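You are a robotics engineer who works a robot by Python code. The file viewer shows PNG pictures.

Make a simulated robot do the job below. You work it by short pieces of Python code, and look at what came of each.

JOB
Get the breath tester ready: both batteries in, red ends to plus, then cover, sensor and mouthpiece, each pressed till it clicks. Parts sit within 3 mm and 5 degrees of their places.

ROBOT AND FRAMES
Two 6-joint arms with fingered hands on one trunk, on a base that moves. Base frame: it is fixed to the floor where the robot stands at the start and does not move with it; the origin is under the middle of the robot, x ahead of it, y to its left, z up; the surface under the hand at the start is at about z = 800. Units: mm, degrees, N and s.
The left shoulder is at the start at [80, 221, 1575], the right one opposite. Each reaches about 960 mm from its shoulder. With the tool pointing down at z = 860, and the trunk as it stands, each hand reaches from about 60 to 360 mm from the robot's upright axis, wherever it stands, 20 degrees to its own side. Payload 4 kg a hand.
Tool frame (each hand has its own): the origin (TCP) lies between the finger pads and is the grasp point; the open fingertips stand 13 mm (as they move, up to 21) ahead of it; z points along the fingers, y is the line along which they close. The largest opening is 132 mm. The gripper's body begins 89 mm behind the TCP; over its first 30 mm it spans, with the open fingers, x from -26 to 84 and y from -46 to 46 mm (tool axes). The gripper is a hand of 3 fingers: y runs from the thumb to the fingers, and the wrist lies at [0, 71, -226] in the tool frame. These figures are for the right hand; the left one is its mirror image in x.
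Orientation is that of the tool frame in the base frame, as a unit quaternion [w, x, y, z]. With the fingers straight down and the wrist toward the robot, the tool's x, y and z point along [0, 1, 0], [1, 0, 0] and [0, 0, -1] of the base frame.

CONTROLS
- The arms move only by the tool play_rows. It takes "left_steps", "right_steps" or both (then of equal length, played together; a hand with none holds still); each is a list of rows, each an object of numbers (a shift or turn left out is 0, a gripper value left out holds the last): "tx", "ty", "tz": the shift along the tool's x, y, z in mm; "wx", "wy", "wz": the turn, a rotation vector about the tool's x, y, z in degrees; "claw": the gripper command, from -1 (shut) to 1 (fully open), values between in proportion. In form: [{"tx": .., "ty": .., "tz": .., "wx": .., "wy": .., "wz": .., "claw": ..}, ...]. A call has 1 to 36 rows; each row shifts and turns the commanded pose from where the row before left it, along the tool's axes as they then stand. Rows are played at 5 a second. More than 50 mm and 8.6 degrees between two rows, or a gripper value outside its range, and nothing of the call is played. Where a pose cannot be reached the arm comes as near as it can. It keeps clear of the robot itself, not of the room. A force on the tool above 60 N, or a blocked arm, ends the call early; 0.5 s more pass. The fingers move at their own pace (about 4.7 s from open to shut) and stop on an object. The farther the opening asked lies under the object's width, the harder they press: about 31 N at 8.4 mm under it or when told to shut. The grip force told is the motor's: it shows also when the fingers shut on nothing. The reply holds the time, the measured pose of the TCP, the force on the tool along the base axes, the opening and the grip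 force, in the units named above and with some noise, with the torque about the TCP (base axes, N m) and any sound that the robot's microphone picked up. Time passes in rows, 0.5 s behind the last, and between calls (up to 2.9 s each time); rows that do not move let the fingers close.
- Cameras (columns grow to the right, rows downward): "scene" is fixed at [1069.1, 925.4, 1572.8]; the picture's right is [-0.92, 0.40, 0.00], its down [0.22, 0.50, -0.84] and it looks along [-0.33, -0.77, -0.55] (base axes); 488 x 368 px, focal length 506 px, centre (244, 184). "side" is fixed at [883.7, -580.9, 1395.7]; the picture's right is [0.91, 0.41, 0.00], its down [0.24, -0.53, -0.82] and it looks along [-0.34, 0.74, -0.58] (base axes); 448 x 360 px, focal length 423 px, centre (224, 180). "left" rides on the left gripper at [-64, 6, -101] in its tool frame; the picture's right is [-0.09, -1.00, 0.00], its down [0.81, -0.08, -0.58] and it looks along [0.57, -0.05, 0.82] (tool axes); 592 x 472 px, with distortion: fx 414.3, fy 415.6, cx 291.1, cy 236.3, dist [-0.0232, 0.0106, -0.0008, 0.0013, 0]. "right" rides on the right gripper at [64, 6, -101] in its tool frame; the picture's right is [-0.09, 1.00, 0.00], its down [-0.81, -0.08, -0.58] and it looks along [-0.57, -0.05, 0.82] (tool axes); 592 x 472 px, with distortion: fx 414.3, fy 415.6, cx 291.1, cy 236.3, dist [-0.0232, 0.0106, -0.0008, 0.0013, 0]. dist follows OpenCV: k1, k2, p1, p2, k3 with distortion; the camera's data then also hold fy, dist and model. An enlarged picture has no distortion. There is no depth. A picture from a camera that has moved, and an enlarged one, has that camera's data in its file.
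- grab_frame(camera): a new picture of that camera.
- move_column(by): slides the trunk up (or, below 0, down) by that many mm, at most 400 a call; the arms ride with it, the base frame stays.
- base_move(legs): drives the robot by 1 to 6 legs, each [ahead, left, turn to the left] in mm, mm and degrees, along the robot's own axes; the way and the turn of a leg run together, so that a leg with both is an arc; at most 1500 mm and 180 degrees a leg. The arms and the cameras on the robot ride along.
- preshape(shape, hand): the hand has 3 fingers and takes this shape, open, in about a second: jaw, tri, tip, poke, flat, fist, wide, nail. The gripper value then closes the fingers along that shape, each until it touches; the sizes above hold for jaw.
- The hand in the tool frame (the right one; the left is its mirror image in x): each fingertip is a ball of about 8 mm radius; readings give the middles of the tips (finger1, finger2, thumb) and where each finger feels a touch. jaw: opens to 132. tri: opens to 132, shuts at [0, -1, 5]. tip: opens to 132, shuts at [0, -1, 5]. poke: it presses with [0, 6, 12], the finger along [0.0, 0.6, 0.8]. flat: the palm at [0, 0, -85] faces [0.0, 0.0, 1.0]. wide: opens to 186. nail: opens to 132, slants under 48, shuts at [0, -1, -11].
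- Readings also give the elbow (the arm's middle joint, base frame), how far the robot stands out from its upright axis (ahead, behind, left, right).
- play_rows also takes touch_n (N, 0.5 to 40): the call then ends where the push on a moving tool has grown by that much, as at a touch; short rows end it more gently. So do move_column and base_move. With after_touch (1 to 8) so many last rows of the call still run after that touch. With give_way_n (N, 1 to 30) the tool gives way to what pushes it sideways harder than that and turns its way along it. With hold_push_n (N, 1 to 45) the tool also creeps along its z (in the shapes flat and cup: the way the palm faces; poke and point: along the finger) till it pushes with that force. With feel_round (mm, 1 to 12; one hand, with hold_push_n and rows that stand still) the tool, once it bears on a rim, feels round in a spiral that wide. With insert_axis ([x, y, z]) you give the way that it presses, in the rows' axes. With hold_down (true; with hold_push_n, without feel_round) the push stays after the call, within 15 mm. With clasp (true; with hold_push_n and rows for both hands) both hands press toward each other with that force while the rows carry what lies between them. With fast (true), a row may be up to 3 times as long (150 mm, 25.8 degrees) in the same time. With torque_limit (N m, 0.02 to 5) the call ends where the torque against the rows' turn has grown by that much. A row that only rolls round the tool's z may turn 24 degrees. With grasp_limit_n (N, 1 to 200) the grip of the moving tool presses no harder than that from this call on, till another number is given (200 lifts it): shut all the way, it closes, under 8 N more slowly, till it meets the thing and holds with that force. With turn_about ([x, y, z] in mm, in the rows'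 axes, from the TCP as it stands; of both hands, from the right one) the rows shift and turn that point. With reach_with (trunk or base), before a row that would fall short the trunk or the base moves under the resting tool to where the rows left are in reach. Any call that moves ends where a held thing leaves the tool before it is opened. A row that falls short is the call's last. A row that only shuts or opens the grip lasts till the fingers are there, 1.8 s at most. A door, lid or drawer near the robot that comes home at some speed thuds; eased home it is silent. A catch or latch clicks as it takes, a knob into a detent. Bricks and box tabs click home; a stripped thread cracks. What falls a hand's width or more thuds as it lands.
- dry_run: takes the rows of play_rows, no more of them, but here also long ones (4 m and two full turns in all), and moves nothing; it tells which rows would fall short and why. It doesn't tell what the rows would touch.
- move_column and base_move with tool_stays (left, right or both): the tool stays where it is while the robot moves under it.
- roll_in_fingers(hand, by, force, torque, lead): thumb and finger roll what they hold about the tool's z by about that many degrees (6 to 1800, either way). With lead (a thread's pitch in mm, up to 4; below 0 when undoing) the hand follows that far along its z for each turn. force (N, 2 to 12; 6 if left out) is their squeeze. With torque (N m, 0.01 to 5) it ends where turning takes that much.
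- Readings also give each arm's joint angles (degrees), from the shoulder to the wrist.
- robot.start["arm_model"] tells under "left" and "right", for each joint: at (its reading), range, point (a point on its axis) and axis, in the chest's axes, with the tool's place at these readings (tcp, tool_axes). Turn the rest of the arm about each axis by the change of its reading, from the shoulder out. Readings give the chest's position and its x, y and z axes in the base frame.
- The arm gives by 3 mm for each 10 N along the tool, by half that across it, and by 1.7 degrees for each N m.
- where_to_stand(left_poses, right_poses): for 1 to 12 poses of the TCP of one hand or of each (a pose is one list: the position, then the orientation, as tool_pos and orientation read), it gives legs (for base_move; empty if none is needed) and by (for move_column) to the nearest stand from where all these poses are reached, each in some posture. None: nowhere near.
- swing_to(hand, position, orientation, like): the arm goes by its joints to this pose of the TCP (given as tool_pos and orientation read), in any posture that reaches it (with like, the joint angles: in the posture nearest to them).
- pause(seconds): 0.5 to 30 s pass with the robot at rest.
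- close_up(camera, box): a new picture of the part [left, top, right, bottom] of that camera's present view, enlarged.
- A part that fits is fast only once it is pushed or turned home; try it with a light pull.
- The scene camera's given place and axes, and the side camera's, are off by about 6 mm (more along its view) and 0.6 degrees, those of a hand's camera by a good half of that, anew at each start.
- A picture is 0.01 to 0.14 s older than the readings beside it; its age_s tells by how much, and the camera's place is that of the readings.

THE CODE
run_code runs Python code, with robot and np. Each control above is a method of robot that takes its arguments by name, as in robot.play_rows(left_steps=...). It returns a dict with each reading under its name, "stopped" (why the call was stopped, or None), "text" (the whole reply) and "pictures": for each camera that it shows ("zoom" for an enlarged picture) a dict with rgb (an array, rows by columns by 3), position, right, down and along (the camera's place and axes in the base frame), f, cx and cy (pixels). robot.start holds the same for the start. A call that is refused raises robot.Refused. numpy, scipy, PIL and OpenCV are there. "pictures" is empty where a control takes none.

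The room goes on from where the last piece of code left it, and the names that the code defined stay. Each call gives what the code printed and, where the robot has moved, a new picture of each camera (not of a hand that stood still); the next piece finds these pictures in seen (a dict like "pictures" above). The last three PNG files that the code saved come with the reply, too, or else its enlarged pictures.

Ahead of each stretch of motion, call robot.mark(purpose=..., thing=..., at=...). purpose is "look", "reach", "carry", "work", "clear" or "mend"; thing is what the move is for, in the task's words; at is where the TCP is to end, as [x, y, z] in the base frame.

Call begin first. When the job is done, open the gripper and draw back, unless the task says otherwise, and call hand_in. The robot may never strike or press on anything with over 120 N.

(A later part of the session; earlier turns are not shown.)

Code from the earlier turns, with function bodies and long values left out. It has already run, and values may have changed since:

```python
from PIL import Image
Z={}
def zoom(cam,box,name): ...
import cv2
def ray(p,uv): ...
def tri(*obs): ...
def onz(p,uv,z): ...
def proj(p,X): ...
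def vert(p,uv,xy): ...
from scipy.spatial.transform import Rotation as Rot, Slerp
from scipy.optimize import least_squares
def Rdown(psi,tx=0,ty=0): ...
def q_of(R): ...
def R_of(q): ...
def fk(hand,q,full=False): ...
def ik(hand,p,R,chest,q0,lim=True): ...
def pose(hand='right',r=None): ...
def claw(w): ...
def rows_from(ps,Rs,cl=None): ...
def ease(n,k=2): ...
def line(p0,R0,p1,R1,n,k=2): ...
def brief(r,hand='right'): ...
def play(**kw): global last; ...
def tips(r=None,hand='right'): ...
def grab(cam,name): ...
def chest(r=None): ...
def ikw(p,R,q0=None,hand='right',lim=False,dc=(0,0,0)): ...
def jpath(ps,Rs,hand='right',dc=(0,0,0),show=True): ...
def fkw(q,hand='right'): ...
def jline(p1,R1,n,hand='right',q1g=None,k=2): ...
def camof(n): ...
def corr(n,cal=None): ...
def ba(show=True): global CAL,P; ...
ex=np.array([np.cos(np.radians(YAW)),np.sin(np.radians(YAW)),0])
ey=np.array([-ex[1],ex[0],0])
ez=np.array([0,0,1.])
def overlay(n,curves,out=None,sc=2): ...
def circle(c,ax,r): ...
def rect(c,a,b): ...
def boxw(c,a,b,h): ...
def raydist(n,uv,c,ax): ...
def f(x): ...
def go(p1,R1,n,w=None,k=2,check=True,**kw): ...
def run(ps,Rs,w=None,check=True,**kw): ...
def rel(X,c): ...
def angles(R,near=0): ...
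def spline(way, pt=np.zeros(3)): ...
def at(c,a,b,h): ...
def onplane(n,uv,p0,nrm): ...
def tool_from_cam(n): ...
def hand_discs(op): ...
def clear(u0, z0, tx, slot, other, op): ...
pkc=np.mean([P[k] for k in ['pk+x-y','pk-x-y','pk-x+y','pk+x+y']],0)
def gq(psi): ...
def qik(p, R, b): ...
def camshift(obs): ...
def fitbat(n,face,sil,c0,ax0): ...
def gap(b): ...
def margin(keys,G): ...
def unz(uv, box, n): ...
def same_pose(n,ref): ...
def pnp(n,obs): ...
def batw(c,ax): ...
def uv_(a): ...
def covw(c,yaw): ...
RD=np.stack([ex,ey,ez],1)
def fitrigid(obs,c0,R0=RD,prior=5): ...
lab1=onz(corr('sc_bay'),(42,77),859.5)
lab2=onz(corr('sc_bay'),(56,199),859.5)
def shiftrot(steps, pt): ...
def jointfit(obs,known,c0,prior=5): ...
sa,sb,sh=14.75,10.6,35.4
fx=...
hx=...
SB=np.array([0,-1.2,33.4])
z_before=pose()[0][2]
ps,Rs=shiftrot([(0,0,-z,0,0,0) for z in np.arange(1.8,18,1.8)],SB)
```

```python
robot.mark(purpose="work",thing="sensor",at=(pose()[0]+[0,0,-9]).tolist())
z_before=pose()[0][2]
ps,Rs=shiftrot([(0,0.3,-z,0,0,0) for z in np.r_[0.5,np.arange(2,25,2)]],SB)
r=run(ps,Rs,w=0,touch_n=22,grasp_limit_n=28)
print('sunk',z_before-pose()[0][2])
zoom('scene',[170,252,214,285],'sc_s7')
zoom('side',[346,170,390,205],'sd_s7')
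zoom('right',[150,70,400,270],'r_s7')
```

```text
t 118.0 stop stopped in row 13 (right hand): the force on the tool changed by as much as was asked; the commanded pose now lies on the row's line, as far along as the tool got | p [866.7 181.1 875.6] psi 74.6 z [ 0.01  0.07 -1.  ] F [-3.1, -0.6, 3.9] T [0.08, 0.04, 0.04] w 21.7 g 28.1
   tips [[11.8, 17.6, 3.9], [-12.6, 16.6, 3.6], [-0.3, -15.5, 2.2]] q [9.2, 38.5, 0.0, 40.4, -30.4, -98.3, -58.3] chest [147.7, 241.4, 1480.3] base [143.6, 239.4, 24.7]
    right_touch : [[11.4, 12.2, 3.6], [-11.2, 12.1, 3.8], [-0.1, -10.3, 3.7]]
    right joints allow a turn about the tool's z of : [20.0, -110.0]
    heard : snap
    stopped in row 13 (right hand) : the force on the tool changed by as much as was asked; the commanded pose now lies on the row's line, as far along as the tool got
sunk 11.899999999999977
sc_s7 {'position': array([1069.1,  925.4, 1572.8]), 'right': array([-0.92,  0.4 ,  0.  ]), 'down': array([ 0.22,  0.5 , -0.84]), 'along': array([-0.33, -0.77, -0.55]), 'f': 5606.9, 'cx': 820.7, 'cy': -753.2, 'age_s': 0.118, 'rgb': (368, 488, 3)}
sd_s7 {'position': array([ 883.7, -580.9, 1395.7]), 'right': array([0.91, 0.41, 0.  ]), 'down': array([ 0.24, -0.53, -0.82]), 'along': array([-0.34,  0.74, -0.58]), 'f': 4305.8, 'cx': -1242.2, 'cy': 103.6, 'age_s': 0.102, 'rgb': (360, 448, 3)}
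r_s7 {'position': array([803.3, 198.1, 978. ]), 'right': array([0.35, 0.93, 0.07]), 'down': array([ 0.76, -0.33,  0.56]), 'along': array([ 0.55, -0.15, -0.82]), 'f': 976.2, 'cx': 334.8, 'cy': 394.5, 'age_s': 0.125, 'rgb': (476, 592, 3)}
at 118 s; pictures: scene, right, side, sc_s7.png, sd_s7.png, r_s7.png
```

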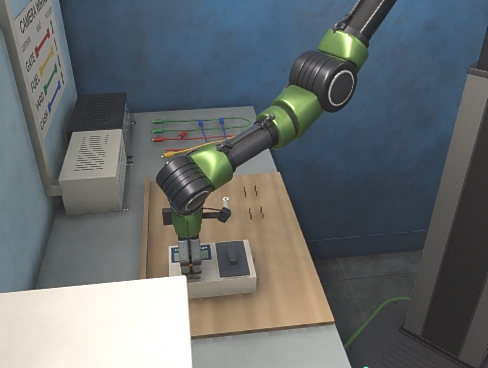

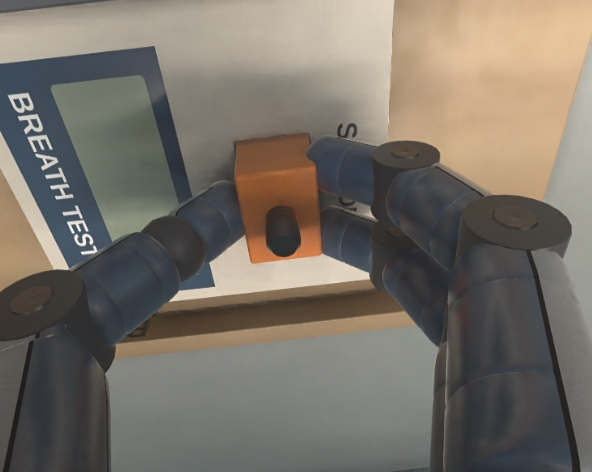

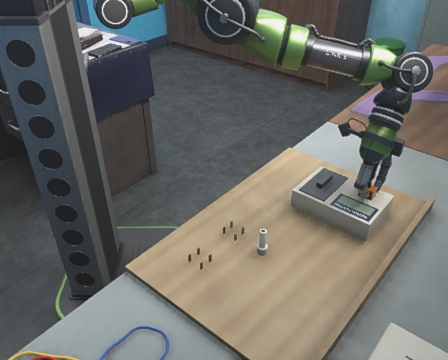

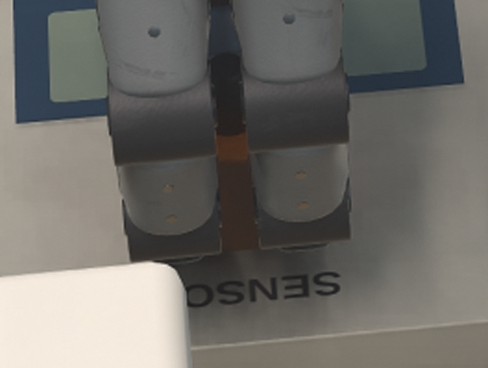

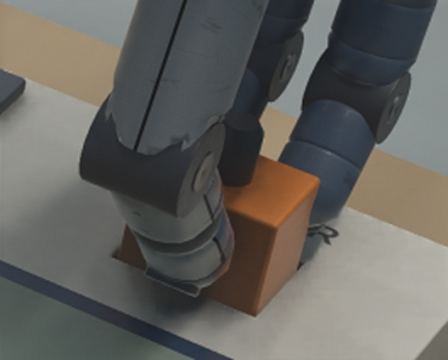

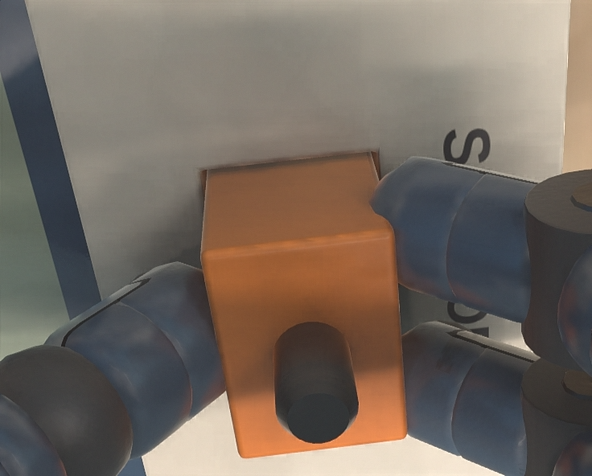

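```python
ps,Rs=shiftrot([(-0.4,0,z,0,0,0) for z in (2,4.3,4.3,4.3,4.3)],SB)
r=run(ps,Rs)
zoom('side',[346,170,390,205],'sd_s8')
print(vert(corr('sd_s7'),(275,228),at(pkc,sa,-sb,0)),vert(corr('sd_s7'),(320,180),at(pkc,sa,sb,0)))
zoom('scene',[206,191,246,221],'sc_m0')
zoom('side',[242,225,284,259],'sd_m0')
mt=P['mp_top'].copy();mb=np.r_[mt[:2],812]
def mpw(b,ax=ez): return [circle(b,ax,9.3),circle(b+16*ax,ax,9.3),circle(b+16*ax,ax,6.1),circle(b+55.3*ax,ax,6.1)]
overlay('sc_m0',mpw(mb));overlay('sd_m0',mpw(mb))
Image.fromarray(np.hstack([Z['sd_s7']['rgb'],Z['sd_s8']['rgb']])).save('cmp.png')
```

```text
t 119.0 stop None | p [865.8 180.6 876. ] psi 74.5 z [ 0.01  0.07 -1.  ] F [0.2, 0.3, -4.0] T [0.0, 0.0, 0.0] w 21.5 g 27.9
   tips [[11.8, 17.6, 3.9], [-12.6, 16.6, 3.6], [-0.3, -15.5, 2.2]] q [9.2, 37.8, 0.0, 42.0, -30.4, -99.0, -58.6] chest [149.4, 240.6, 1479.5] base [143.6, 239.4, 24.7]
    left_mean force : [0.28, 0.01, 0.02]
    right_mean force : [0.19, 0.9, -3.81]
    right_touch : [[12.0, 11.5, 4.1], [-12.6, 12.0, 4.0], [0.6, -10.1, 2.8]]
    right joints allow a turn about the tool's z of : [30.0, -110.0]
sd_s8 {'position': array([ 883.7, -580.9, 1395.7]), 'right': array([0.91, 0.41, 0.  ]), 'down': array([ 0.24, -0.53, -0.82]), 'along': array([-0.34,  0.74, -0.58]), 'f': 4305.8, 'cx': -1242.2, 'cy': 103.6, 'age_s': 0.125, 'rgb': (360, 448, 3)}
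[873.93 166.66 880.64] [879.69 187.08 880.5 ]
sc_m0 {'position': array([1069.1,  925.4, 1572.8]), 'right': array([-0.92,  0.4 ,  0.  ]), 'down': array([ 0.22,  0.5 , -0.84]), 'along': array([-0.33, -0.77, -0.55]), 'f': 6167.5, 'cx': 463.6, 'cy': -84.4, 'age_s': 0.108, 'rgb': (368, 488, 3)}
sd_m0 {'position': array([ 883.7, -580.9, 1395.7]), 'right': array([0.91, 0.41, 0.  ]), 'down': array([ 0.24, -0.53, -0.82]), 'along': array([-0.34,  0.74, -0.58]), 'f': 4477.7, 'cx': -188.9, 'cy': -476.5, 'age_s': 0.125, 'rgb': (360, 448, 3)}
at 119 s; pictures: scene, side, ov_sc_m0.png, ov_sd_m0.png, cmp.png
```

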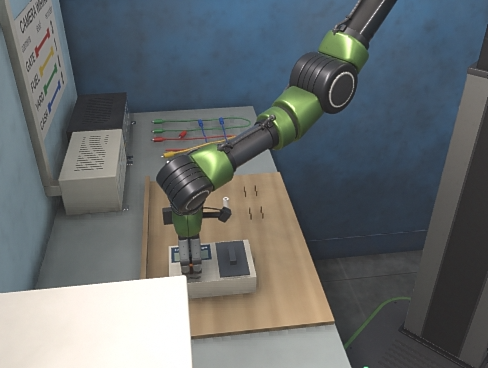

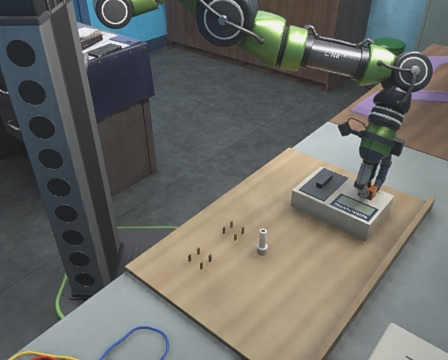

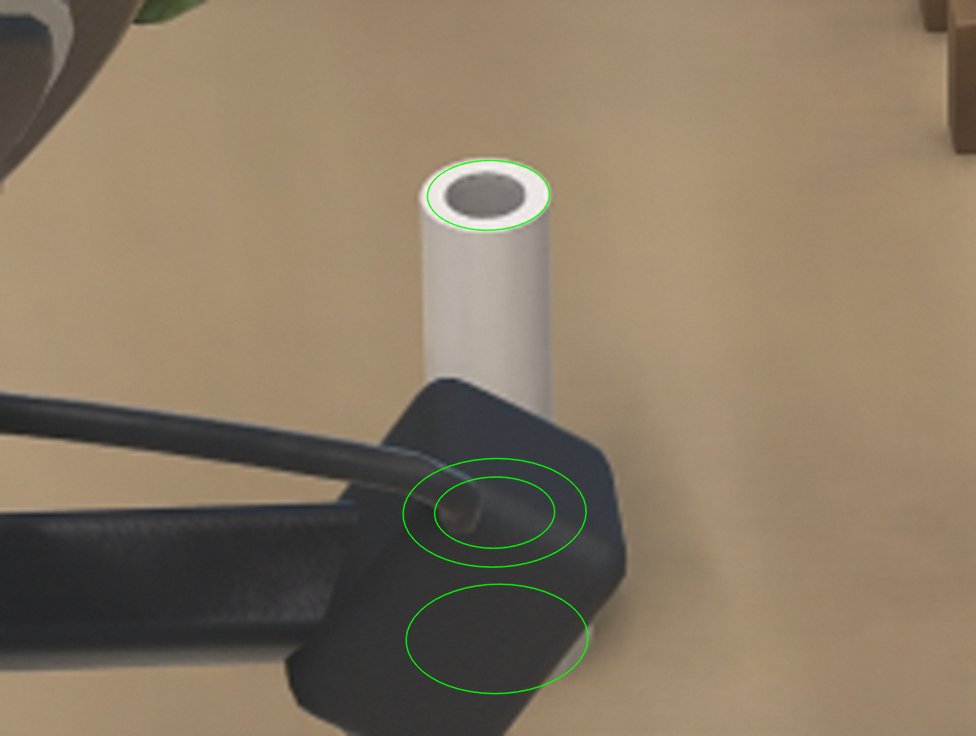

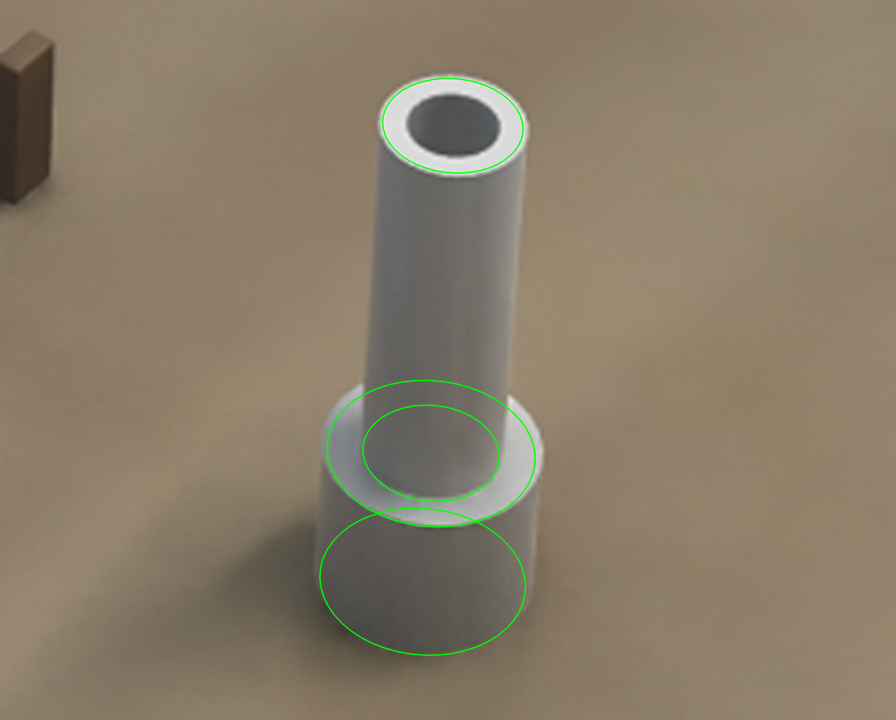

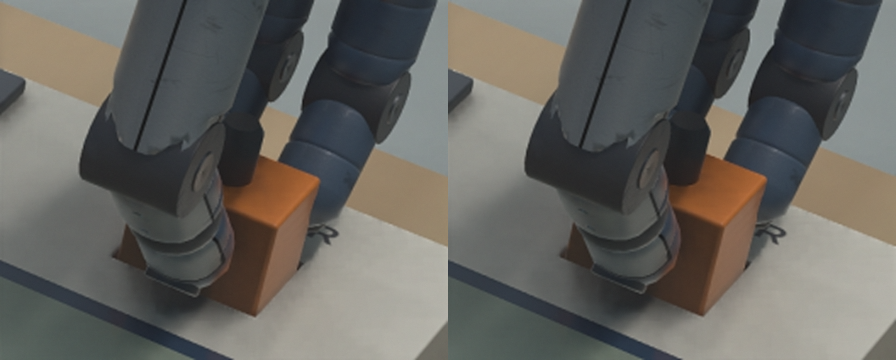

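```python
mb=np.array([708.0,-18.7,812])
p,R=pose()
robot.mark(purpose="clear",thing="sensor",at=(p+[0,0,40]).tolist())
ps,Rs=shiftrot([(0,0,z,0,0,0) for z in (-1,-1,0,6,18,32,40)],SB)
r=run(ps,Rs,w=34)
OFF=-2*ex-0.3*ey+0.7*ez
Rm=Rdown(74.4,-3)
pg=mb+[0,0,16.8]-2.0*ey-OFF
robot.mark(purpose="reach",thing="mouthpiece",at=pg.tolist())
ps,Rs=spline([(3,np.array([845,150,920]),(74.4,-3,0)),(11,pg+[2,4,74],(74.4,-3,0)),(17,pg+[0,0,9],(74.4,-3,0))])
r=run(ps,Rs)
zoom('scene',[200,180,256,222],'sc_m1')
zoom('side',[232,212,292,260],'sd_m1')
zoom('right',[130,90,430,380],'r_m1')
```

```text
t 121.0 stop None | p [864.8 181.4 919.1] psi 74.5 z [ 0.01  0.07 -1.  ] F [0.6, -0.3, 0.4] T [0.0, 0.0, 0.01] w 35.2 g 0.1
   tips [[12.1, 25.5, 5.0], [-11.7, 24.8, 4.8], [-0.3, -25.7, 4.3]] q [9.1, 35.5, 0.0, 53.2, -31.5, -106.7, -63.2] chest [148.4, 240.6, 1479.6] base [143.6, 239.4, 24.7]
    right joints allow a turn about the tool's z of : [30.0, -110.0]
t 124.8 stop None | p [710.7 -20.8 836.6] psi 74.6 z [ 0.01  0.05 -1.  ] F [1.1, 0.4, 0.4] T [0.03, -0.01, 0.01] w 35.2 g 0.1
   tips [[12.1, 25.5, 5.0], [-11.7, 24.8, 4.8], [-0.3, -25.7, 4.3]] q [30.0, 5.5, 0.0, 83.6, -36.5, -95.3, -81.2] chest [147.2, 240.2, 1479.8] base [143.6, 239.4, 24.7]
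    right joints allow a turn about the tool's z of : [40.0, -80.0]
sc_m1 {'position': array([1069.1,  925.4, 1572.8]), 'right': array([-0.92,  0.4 ,  0.  ]), 'down': array([ 0.22,  0.5 , -0.84]), 'along': array([-0.33, -0.77, -0.55]), 'f': 4405.4, 'cx': 383.4, 'cy': 35.9, 'age_s': 0.097, 'rgb': (368, 488, 3)}
sd_m1 {'position': array([ 883.7, -580.9, 1395.7]), 'right': array([0.91, 0.41, 0.  ]), 'down': array([ 0.24, -0.53, -0.82]), 'along': array([-0.34,  0.74, -0.58]), 'f': 3157.6, 'cx': -59.7, 'cy': -238.1, 'age_s': 0.115, 'rgb': (360, 448, 3)}
r_m1 {'position': array([648.3,  -3.7, 937.7]), 'right': array([0.35, 0.93, 0.05]), 'down': array([ 0.76, -0.32,  0.57]), 'along': array([ 0.55, -0.16, -0.82]), 'f': 677.7, 'cx': 314.7, 'cy': 239.8, 'age_s': 0.105, 'rgb': (476, 592, 3)}
at 125 s; pictures: scene, right, side, sc_m1.png, sd_m1.png, r_m1.png
```

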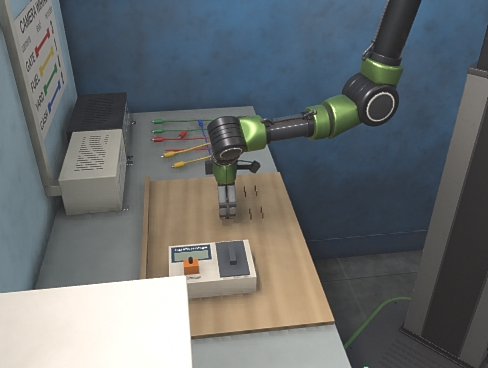

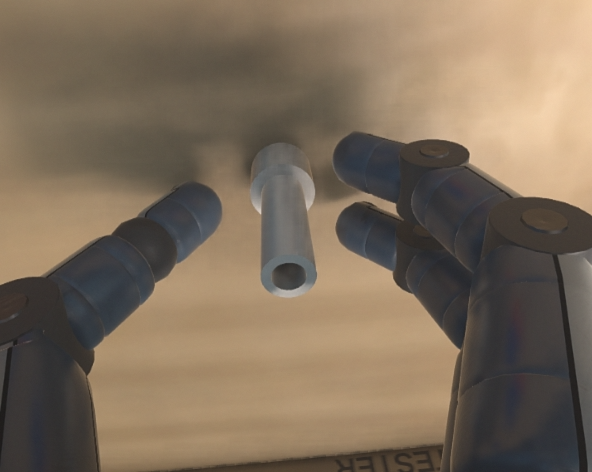

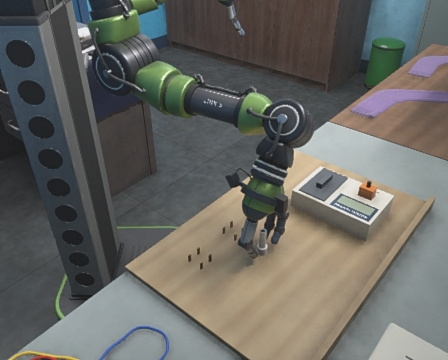

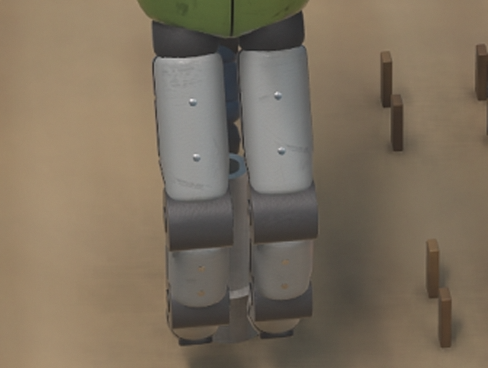

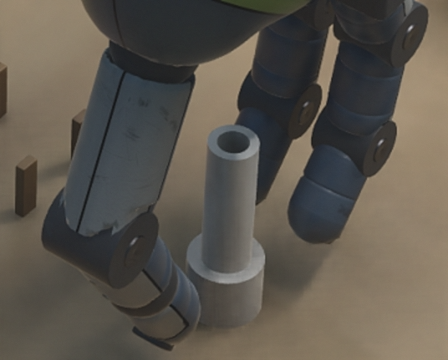

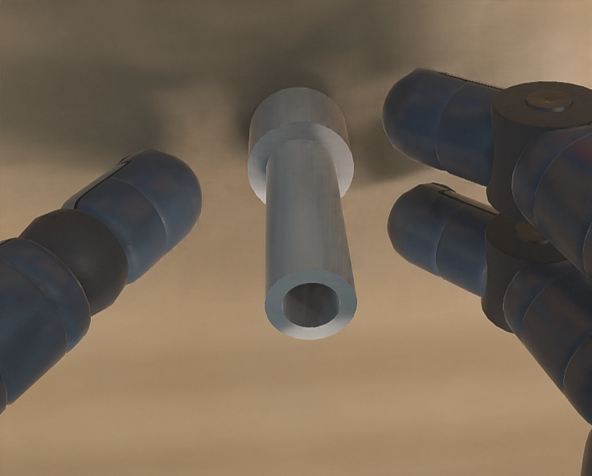

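```python
pt,Rt=pnp('r_m1',[((311,305),mb+[0,0,55.2]),((301,165),mb+[0,0,16])])
p,R=pose();print('OFF',rel(pt-p,0),'foot top in tool',Rt.T@(mb+[0,0,12]-pt))
f2=tri((corr('sc_m1'),(195,316)),(corr('sd_m1'),(319,213)))[0]
print('f2 rel mp',rel(f2,mb),'-> in tool',R.T@(mb+[0,0,12]-f2)+[-11.9,25.2,5])
print('nail mid',rel(onplane('sc_m1',(236.5,339),mb+26*ey,ey),mb))
zoom('scene',[172,250,212,280],'sc_pin')
zoom('side',[350,172,386,201],'sd_pin')
```

```text
pnp [ 0.12  0.39 -1.39 -0.01 -0.01  0.  ] [0.07 0.06]
OFF [-0.72 -0.58 -1.48] foot top in tool [ 2.43  1.32 11.2 ]
f2 rel mp [11.65 23.4  21.54] -> in tool [-0.18  1.38 13.31]
nail mid [ 0.29 26.   14.41]
sc_pin {'position': array([1069.1,  925.4, 1572.8]), 'right': array([-0.92,  0.4 ,  0.  ]), 'down': array([ 0.22,  0.5 , -0.84]), 'along': array([-0.33, -0.77, -0.55]), 'f': 6167.5, 'cx': 878.4, 'cy': -804.2, 'age_s': 0.097, 'rgb': (368, 488, 3)}
sd_pin {'position': array([ 883.7, -580.9, 1395.7]), 'right': array([0.91, 0.41, 0.  ]), 'down': array([ 0.24, -0.53, -0.82]), 'along': array([-0.34,  0.74, -0.58]), 'f': 5249.7, 'cx': -1563.6, 'cy': 99.3, 'age_s': 0.115, 'rgb': (360, 448, 3)}
at 125 s; pictures: sc_pin.png, sd_pin.png
```

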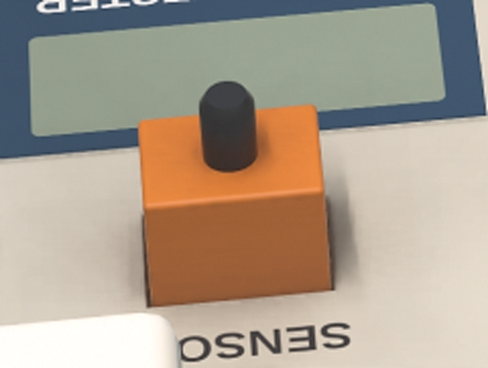

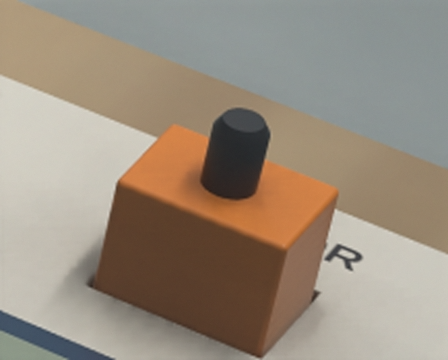

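```python
pin,e=tri((corr('sc_pin'),(226,94)),(corr('sd_pin'),(243,120)));print('pin',pin,rel(pin,pkc),e)
x=fitrigid([('sc_pin',(138,121),(sa,-sb,0)),('sc_pin',(317,104),(-sa,-sb,0)),('sc_pin',(326,191),(-sa,sb,0)),('sc_pin',(142,209),(sa,sb,0)),('sd_pin',(117,183),(-sa,-sb,0)),('sd_pin',(173,123),(-sa,sb,0)),('sd_pin',(339,189),(sa,sb,0)),('sd_pin',(286,250),(sa,-sb,0))],pkc)
p,R=pose()
r=go(p+R@[-0.2,-0.6,8.8],None,4,k=1,touch_n=2)
r=play(right_steps=[dict(claw=-1)]+[{}]*5,grasp_limit_n=10)
zoom('scene',[200,180,256,222],'sc_m2')
zoom('side',[232,214,292,262],'sd_m2')
zoom('right',[130,90,430,380],'r_m2')
```

```text
pin [862.49 180.64 894.25] [ 0.09 -0.18 34.81] [0.2, 0.2]
fit [ 0.1   0.01 21.42  0.18  0.09  0.42] [0.19 0.19 0.2  0.47 0.21 0.18 0.32 0.14]
t 127.2 stop stopped in row 4 (right hand): the force on the tool changed by as much as was asked; the commanded pose now lies on the row's line, as far along as the tool got | p [710.4 -20.8 828.1] psi 74.6 z [ 0.01  0.05 -1.  ] F [-0.7, 0.9, 2.7] T [-0.07, 0.01, -0.02] w 33.8 g 0.1
   tips [[12.1, 25.5, 5.0], [-11.7, 24.8, 4.8], [-0.1, -25.0, 3.7]] q [30.1, 5.8, 0.0, 81.6, -36.5, -94.0, -80.2] chest [146.7, 240.5, 1479.9] base [143.5, 239.4, 24.7]
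    right_touch : [None, None, [0.4, -27.5, 14.6]]
    right joints allow a turn about the tool's z of : [40.0, -80.0]
    stopped in row 4 (right hand) : the force on the tool changed by as much as was asked; the commanded pose now lies on the row's line, as far along as the tool got
t 130.1 stop None | p [710.4 -20.6 827.6] psi 74.7 z [ 0.01  0.05 -1.  ] F [-0.4, -0.3, 0.9] T [-0.01, 0.02, 0.0] w 8.7 g 6.9
   tips [[11.8, 16.3, 5.8], [-12.1, 4.2, 4.5], [0.6, -13.6, 3.9]] q [30.1, 5.8, 0.0, 81.6, -36.4, -93.9, -80.3] chest [147.0, 240.3, 1479.8] base [143.5, 239.4, 24.7]
    left_mean force : [0.08, -0.03, 0.03]
    right_mean force : [-0.19, -0.2, 1.56]
    right_touch : [[10.0, 10.2, 4.9], [-5.5, 2.9, 3.9], [2.1, -7.4, 4.1]]
    right joints allow a turn about the tool's z of : [40.0, -80.0]
sc_m2 {'position': array([1069.1,  925.4, 1572.8]), 'right': array([-0.92,  0.4 ,  0.  ]), 'down': array([ 0.22,  0.5 , -0.84]), 'along': array([-0.33, -0.77, -0.55]), 'f': 4405.4, 'cx': 383.4, 'cy': 35.9, 'age_s': 0.115, 'rgb': (368, 488, 3)}
sd_m2 {'position': array([ 883.7, -580.9, 1395.7]), 'right': array([0.91, 0.41, 0.  ]), 'down': array([ 0.24, -0.53, -0.82]), 'along': array([-0.34,  0.74, -0.58]), 'f': 3157.6, 'cx': -59.7, 'cy': -253.1, 'age_s': 0.099, 'rgb': (360, 448, 3)}
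r_m2 {'position': array([647.6,  -4.3, 927.9]), 'right': array([0.35, 0.93, 0.05]), 'down': array([ 0.76, -0.32,  0.57]), 'along': array([ 0.55, -0.16, -0.82]), 'f': 677.7, 'cx': 314.7, 'cy': 239.8, 'age_s': 0.122, 'rgb': (476, 592, 3)}
at 130 s; pictures: scene, right, side, sc_m2.png, sd_m2.png, r_m2.png
```

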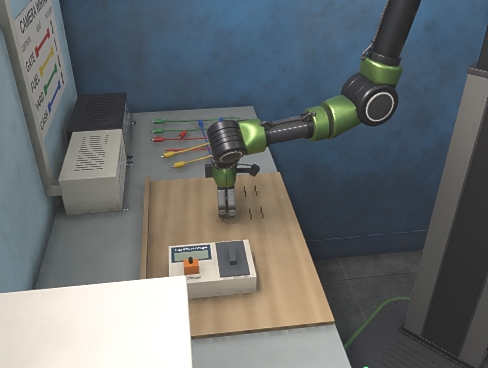

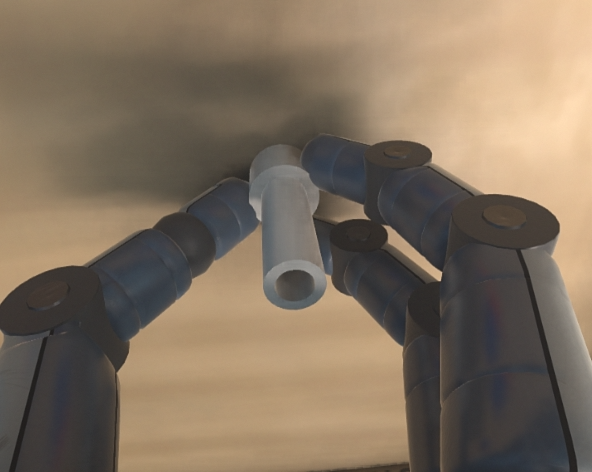

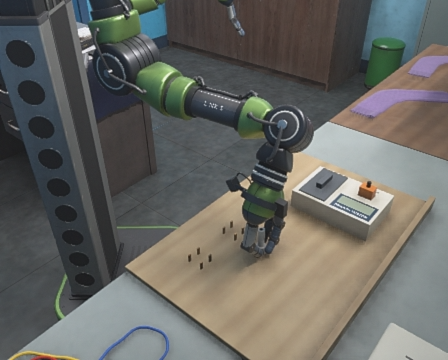

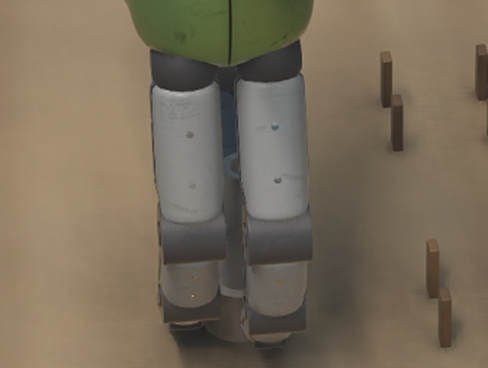

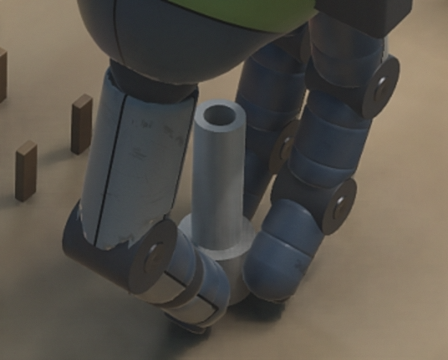

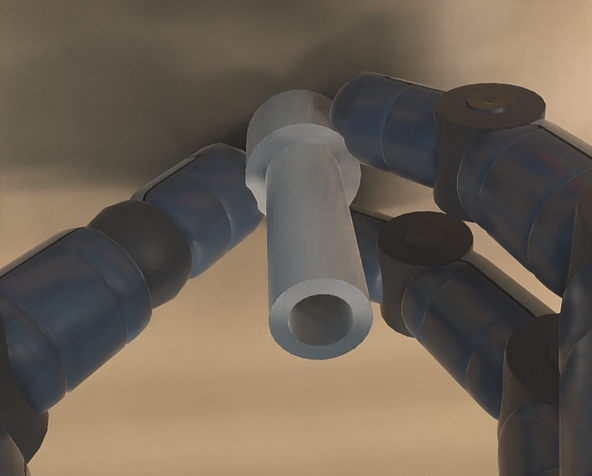

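```python
r=play(right_steps=[dict(claw=-1)]+[{}]*3,grasp_limit_n=18)
zoom('scene',[200,180,256,222],'sc_m3')
zoom('side',[232,214,292,262],'sd_m3')
zoom('right',[130,90,430,380],'r_m3')
```

```text
t 131.0 stop None | p [711.2 -21.6 827.3] psi 74.7 z [ 0.01  0.05 -1.  ] F [0.0, -0.8, 0.1] T [0.02, 0.0, -0.03] w 8.5 g 12.5
   tips [[12.2, 16.1, 4.9], [-12.5, 3.5, 4.1], [0.1, -11.8, 2.7]] q [30.1, 5.8, 0.0, 81.6, -36.4, -93.9, -80.2] chest [147.2, 240.3, 1479.8] base [143.6, 239.4, 24.7]
    left_mean force : [0.1, 0.12, -0.32]
    right_mean force : [0.11, 0.02, 0.13]
    right_touch : [[9.7, 11.1, 4.4], [-5.5, 1.8, 3.8], [2.3, -6.5, 4.3]]
    right joints allow a turn about the tool's z of : [40.0, -80.0]
sc_m3 {'position': array([1069.1,  925.4, 1572.8]), 'right': array([-0.92,  0.4 ,  0.  ]), 'down': array([ 0.22,  0.5 , -0.84]), 'along': array([-0.33, -0.77, -0.55]), 'f': 4405.4, 'cx': 383.4, 'cy': 35.9, 'age_s': 0.121, 'rgb': (368, 488, 3)}
sd_m3 {'position': array([ 883.7, -580.9, 1395.7]), 'right': array([0.91, 0.41, 0.  ]), 'down': array([ 0.24, -0.53, -0.82]), 'along': array([-0.34,  0.74, -0.58]), 'f': 3157.6, 'cx': -59.7, 'cy': -253.1, 'age_s': 0.106, 'rgb': (360, 448, 3)}
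r_m3 {'position': array([647.7,  -4.3, 927.7]), 'right': array([0.35, 0.93, 0.05]), 'down': array([ 0.76, -0.32,  0.57]), 'along': array([ 0.55, -0.16, -0.82]), 'f': 677.7, 'cx': 314.7, 'cy': 239.8, 'age_s': 0.129, 'rgb': (476, 592, 3)}
at 131 s; pictures: scene, side, sc_m3.png, sd_m3.png, r_m3.png
```

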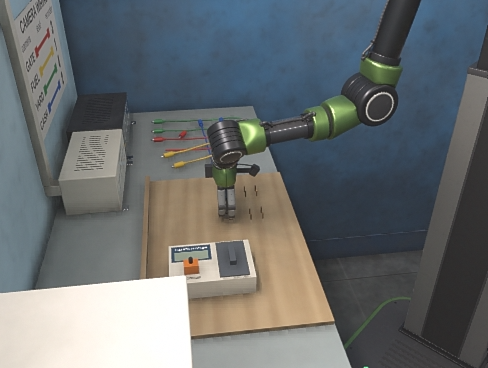

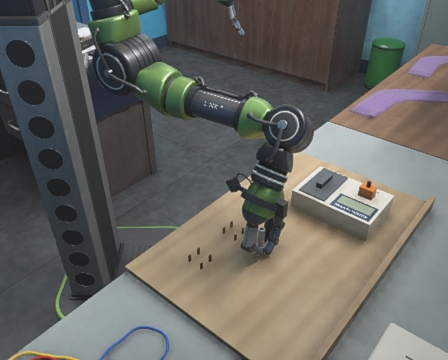

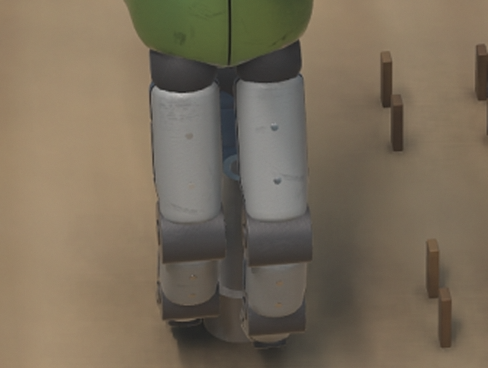

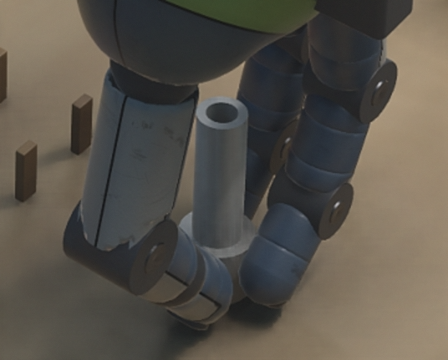

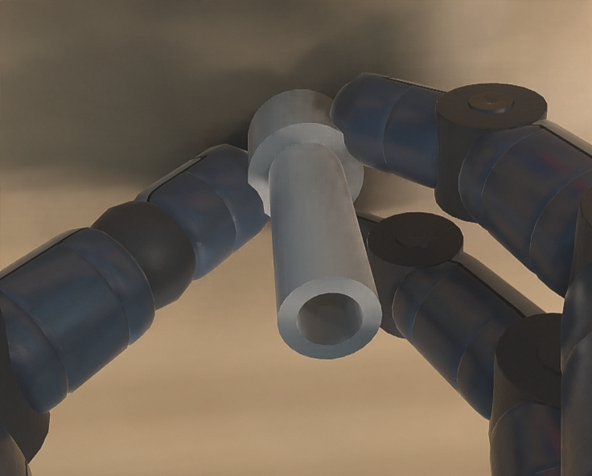

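```python
MB=np.array([4.3,2.2,15.8])
robot.mark(purpose="carry",thing="mouthpiece",at=(pin+[4,-3,2]).tolist())
p,R=pose();c0=p+R@MB
OFF=-2.8*ex-1.8*ey+0.7*ez
ps,Rs=spline([(3,c0+[1,2,28],(74.5,-3,0)),(8,c0+[45,60,84],(74.5,-3,0)),(16,at(pin-OFF,-1,-2,13),(74.5,-3,0)),(18,at(pin-OFF,0,0,7),(74.5,-3,0))],MB)
r=run(ps,Rs)
zoom('scene',[162,220,226,268],'sc_m4')
zoom('side',[342,142,402,190],'sd_m4')
zoom('right',[130,70,430,380],'r_m4')
```

```text
t 135.0 stop None | p [870.6 175.6 918.4] psi 74.1 z [ 0.02  0.06 -1.  ] F [-0.7, 0.3, -0.8] T [-0.01, 0.0, 0.0] w 8.6 g 11.9
   tips [[11.7, 16.9, 4.6], [-11.9, 3.6, 5.2], [0.1, -11.8, 2.7]] q [9.4, 36.5, 0.0, 50.9, -32.0, -105.8, -62.4] chest [149.0, 240.8, 1479.2] base [143.5, 239.4, 24.7]
    right_touch : [[10.1, 10.3, 4.0], [-5.0, 2.3, 3.8], [2.0, -5.2, 4.1]]
    right joints allow a turn about the tool's z of : [230.0, -110.0]
sc_m4 {'position': array([1069.1,  925.4, 1572.8]), 'right': array([-0.92,  0.4 ,  0.  ]), 'down': array([ 0.22,  0.5 , -0.84]), 'along': array([-0.33, -0.77, -0.55]), 'f': 3854.7, 'cx': 625.2, 'cy': -273.5, 'age_s': 0.104, 'rgb': (368, 488, 3)}
sd_m4 {'position': array([ 883.7, -580.9, 1395.7]), 'right': array([0.91, 0.41, 0.  ]), 'down': array([ 0.24, -0.53, -0.82]), 'along': array([-0.34,  0.74, -0.58]), 'f': 3157.6, 'cx': -881.1, 'cy': 284.5, 'age_s': 0.121, 'rgb': (360, 448, 3)}
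r_m4 {'position': array([ 808.2,  194.1, 1018.6]), 'right': array([0.36, 0.93, 0.06]), 'down': array([ 0.75, -0.33,  0.57]), 'along': array([ 0.55, -0.16, -0.82]), 'f': 633.8, 'cx': 313.5, 'cy': 255.1, 'age_s': 0.111, 'rgb': (476, 592, 3)}
at 135 s; pictures: scene, right, side, sc_m4.png, sd_m4.png, r_m4.png
```

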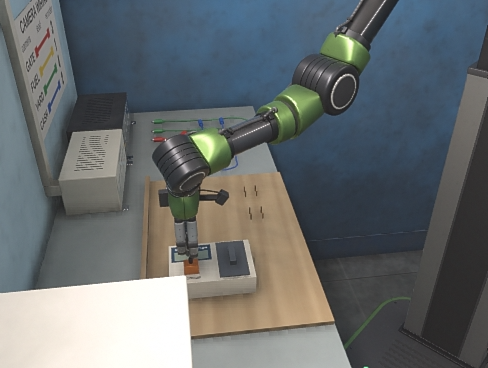

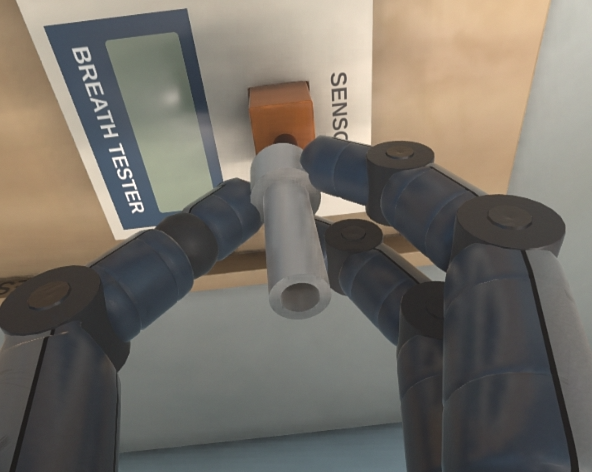

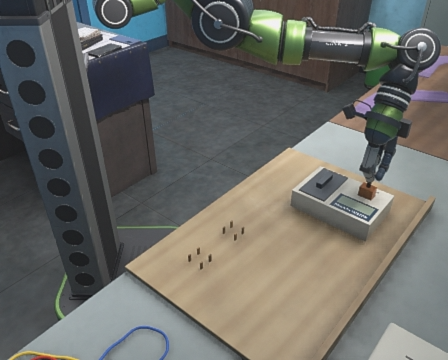

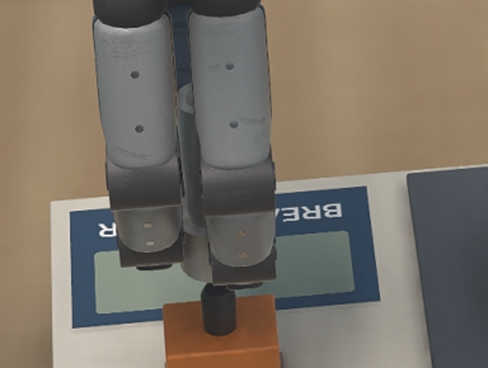

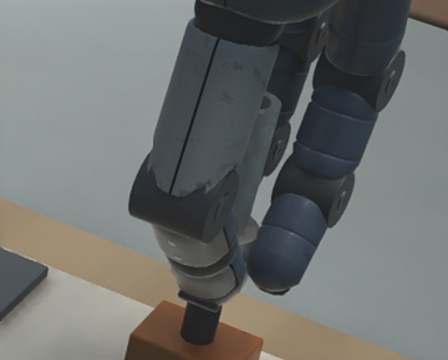

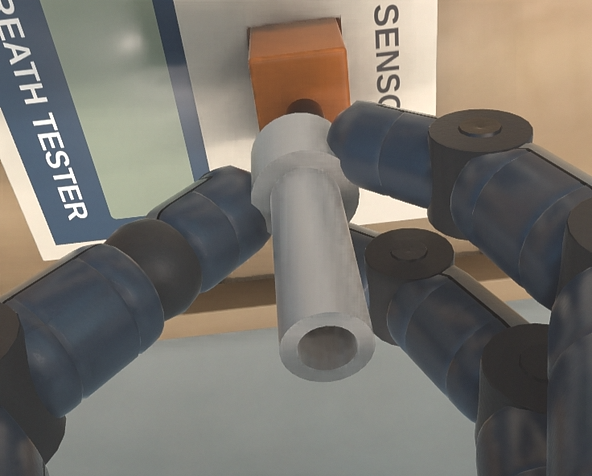

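```python
Z['r14']=seen['right'];same_pose('r_m4','r14')
stop_=at(pkc,0.1,0,21.4)
def fitmp(circ,sil,known,c0,x0=None,hn=None):
    oc=corr(hn)['position']
    C=[(n[0]=='r',ray(corr(n),uv),h,r_) for n,uv,h,r_ in circ];S_=[(n[0]=='r',ray(corr(n),uv),r_) for n,uv,r_ in sil];B=[(ray(corr(n),uv),X) for n,uv,X in known]
    def un(x):
        ax=RD@np.array([np.radians(x[3]),np.radians(x[4]),1]);return c0+RD@x[:3],ax/np.linalg.norm(ax),Rot.from_rotvec(x[8:],degrees=True).as_matrix()
    def f(x):
        c,ax,dR=un(x);res=[]
        for hh,(o,d),h,r_ in C:
            if hh:o=o+x[5:8];d=dR@d
            cc=c+h*ax;v=o+d*((cc-o)@ax)/(d@ax)-cc
            if r_==0: res+=list(np.cross(v,d))
            else: res.append((np.linalg.norm(v)-r_)*0.8)
        for hh,(o,d),r_ in S_:
            if hh:o=o+x[5:8];d=dR@d
            m=np.cross(d,ax);res.append(abs((c-o)@m)/np.linalg.norm(m)-r_)
        for (o,d),X in B: res+=list(np.cross(X-o-x[5:8],dR@d))
        return np.r_[res,x[5:8]*0.1,x[8:]*1.2]
    s=least_squares(f,np.r_[[0,0,7] if x0 is None else x0,np.zeros(8)]);print('mp',s.x[:5],'cam',s.x[5:],'\nres',s.fun[:-6].round(1))
    J=s.jac;print('sd',(0.25*np.sqrt(np.diag(np.linalg.inv(J.T@J))))[:5]);return s.x,un(s.x)
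n_='r_m4'
circ=[(n_,uv,55.2,6.5) for uv in [(279,347),(375,345),(327,312),(328,382)]]+[(n_,uv,0,10) for uv in [(300,113),(265,127)]]+[(n_,uv,16,10) for uv in [(300,151),(251,195),(359,200)]]+[('sd_m4',(280,106),55.2,6.5),('sd_m4',(266,92),55.2,6.5),('sd_m4',(257,230),16,10),('sc_m4',(195,280),0,10),('sc_m4',(178,98),55.2,6.5)]
sil=[(n_,uv,6.5) for uv in [(272,220),(277,320),(345,215),(366,300)]]+[('sd_m4',(268,150),6.5),('sd_m4',(252,213),6.5)]
known=[(n_,(248,26),P['pk-x-y']),(n_,(341,16),P['pk-x+y']),(n_,(249,62),at(stop_,-sa,-sb,0)),(n_,(347,49),at(stop_,-sa,sb,0)),('r14',(44,28),lab1),('r14',(188,8),lab2),('r14',(115,241),P['dev+x-y'])]
x,(c,ax,dR)=fitmp(circ,sil,known,pin,hn='r14')
def mpw(b,ax=ez): return [circle(b,ax,10),circle(b+16*ax,ax,10),circle(b+16*ax,ax,6.5),circle(b+55.2*ax,ax,6.5)]
zoom('scene',[164,227,216,266],'sc_m5');zoom('side',[347,150,397,190],'sd_m5')
overlay('sc_m5',mpw(c,ax));overlay('sd_m5',mpw(c,ax))
pt,Rt=tool_from_cam('r14');print('MB',Rt.T@(c-pt-x[5:8]),Rt.T@ax)
Image.fromarray(np.hstack([cv2.resize(Z['sc_m5']['rgb'][:360,120:400],None,fx=2,fy=2,interpolation=cv2.INTER_CUBIC),cv2.resize(Z['sd_m5']['rgb'][:,100:380],None,fx=2,fy=2,interpolation=cv2.INTER_CUBIC)])).save('cmp.png')
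```

```text
mp [-0.23 -2.33  8.29  0.67  1.47] cam [-4.67 -1.23 -0.3   0.05 -0.01 -0.08] 
res [ 0.  -0.1 -0.1 -0.1  0.  -0.1 -0.2 -0.1  0.   0.1  0.  -0.4 -0.2 -0.2 -0.2 -0.  -0.1 -0.   0.1  0.3  0.2  0.5 -0.   0.   0.4  0.  -0.5 -0.3 -0.1 -0.1 -0.1
 -0.  -0.2 -0.4  0.2  0.8  0.1  0.  -0.3 -0.  -0.1]
sd [0.22 0.24 0.18 0.3  0.37]
sc_m5 {'position': array([1069.1,  925.4, 1572.8]), 'right': array([-0.92,  0.4 ,  0.  ]), 'down': array([ 0.22,  0.5 , -0.84]), 'along': array([-0.33, -0.77, -0.55]), 'f': 4744.3, 'cx': 750.8, 'cy': -402.5, 'age_s': 0.104, 'rgb': (368, 488, 3)}
sd_m5 {'position': array([ 883.7, -580.9, 1395.7]), 'right': array([0.91, 0.41, 0.  ]), 'down': array([ 0.24, -0.53, -0.82]), 'along': array([-0.34,  0.74, -0.58]), 'f': 3789.1, 'cx': -1102.1, 'cy': 269.6, 'age_s': 0.121, 'rgb': (360, 448, 3)}
MB [ 4.27  1.31 14.73] [-0.01  0.08 -1.  ]
at 135 s; pictures: ov_sc_m5.png, ov_sd_m5.png, cmp.png
```

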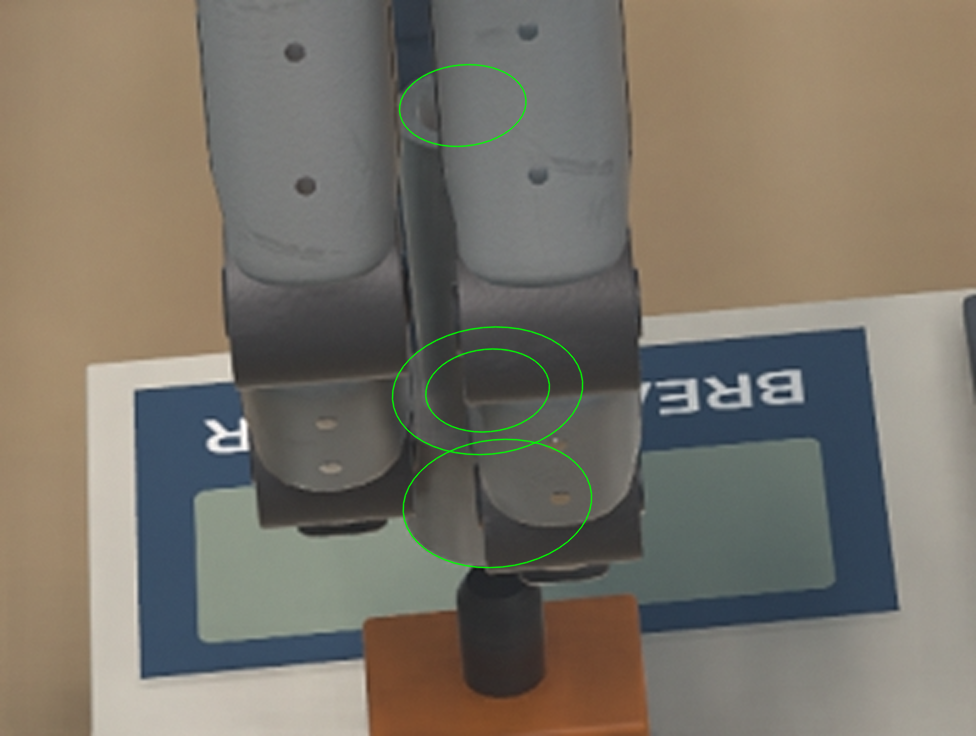

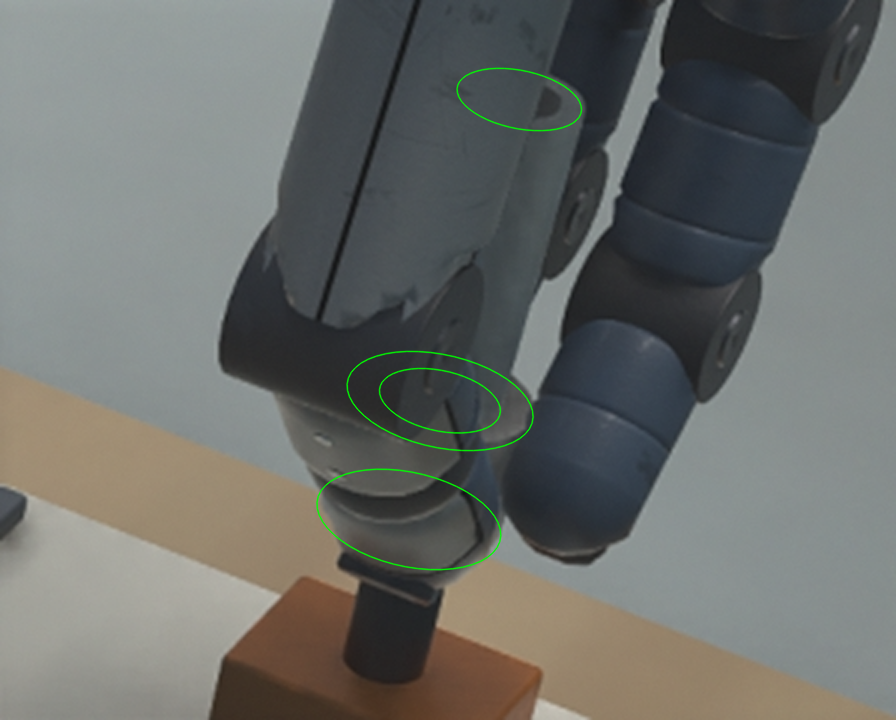

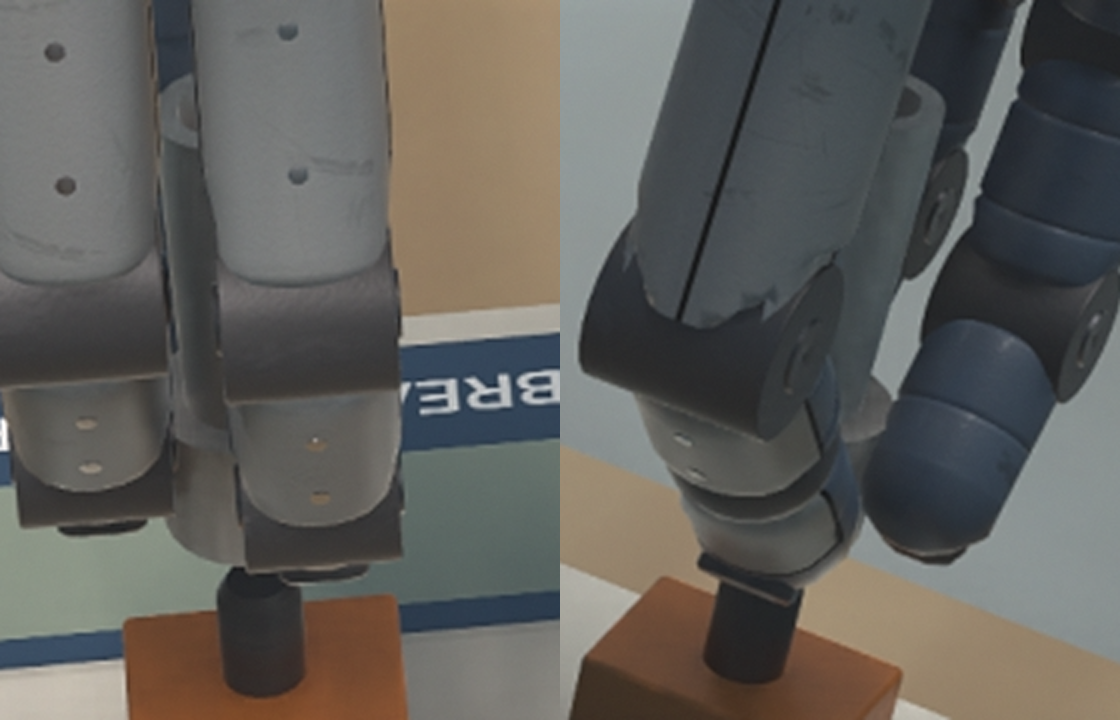

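```python
MB=np.array([4.3,1.3,14.7])
ps,Rs=shiftrot([(0.1,1.2,-2.5,0.8,-0.3,0),(0.2,2.3,-5.3,1.5,-0.6,0)],MB)
r=run(ps,Rs)
zoom('scene',[164,229,216,268],'sc_m6');zoom('side',[347,152,397,192],'sd_m6')
zoom('right',[130,70,430,380],'r_m6')
```

```text
t 135.8 stop None | p [868.9 177.9 912.5] psi 74.1 z [ 0.03  0.07 -1.  ] F [0.0, 0.3, 0.0] T [0.01, -0.01, 0.05] w 8.6 g 12.2
   tips [[11.7, 16.9, 4.6], [-11.9, 3.6, 5.2], [0.1, -11.8, 2.7]] q [9.6, 35.5, 0.0, 52.1, -31.1, -104.8, -62.1] chest [148.9, 240.8, 1479.2] base [143.6, 239.4, 24.7]
    right_touch : [[10.1, 11.0, 4.6], [-5.0, 2.1, 3.9], [2.6, -6.4, 3.5]]
    right joints allow a turn about the tool's z of : [240.0, -110.0]
sc_m6 {'position': array([1069.1,  925.4, 1572.8]), 'right': array([-0.92,  0.4 ,  0.  ]), 'down': array([ 0.22,  0.5 , -0.84]), 'along': array([-0.33, -0.77, -0.55]), 'f': 4744.3, 'cx': 750.8, 'cy': -421.3, 'age_s': 0.107, 'rgb': (368, 488, 3)}
sd_m6 {'position': array([ 883.7, -580.9, 1395.7]), 'right': array([0.91, 0.41, 0.  ]), 'down': array([ 0.24, -0.53, -0.82]), 'along': array([-0.34,  0.74, -0.58]), 'f': 3789.1, 'cx': -1102.1, 'cy': 251.7, 'age_s': 0.124, 'rgb': (360, 448, 3)}
r_m6 {'position': array([ 806.1,  193.8, 1013.7]), 'right': array([0.36, 0.93, 0.08]), 'down': array([ 0.74, -0.34,  0.57]), 'along': array([ 0.56, -0.15, -0.82]), 'f': 633.8, 'cx': 313.5, 'cy': 255.1, 'age_s': 0.115, 'rgb': (476, 592, 3)}
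at 136 s; pictures: scene, right, side, sc_m6.png, sd_m6.png, r_m6.png
```

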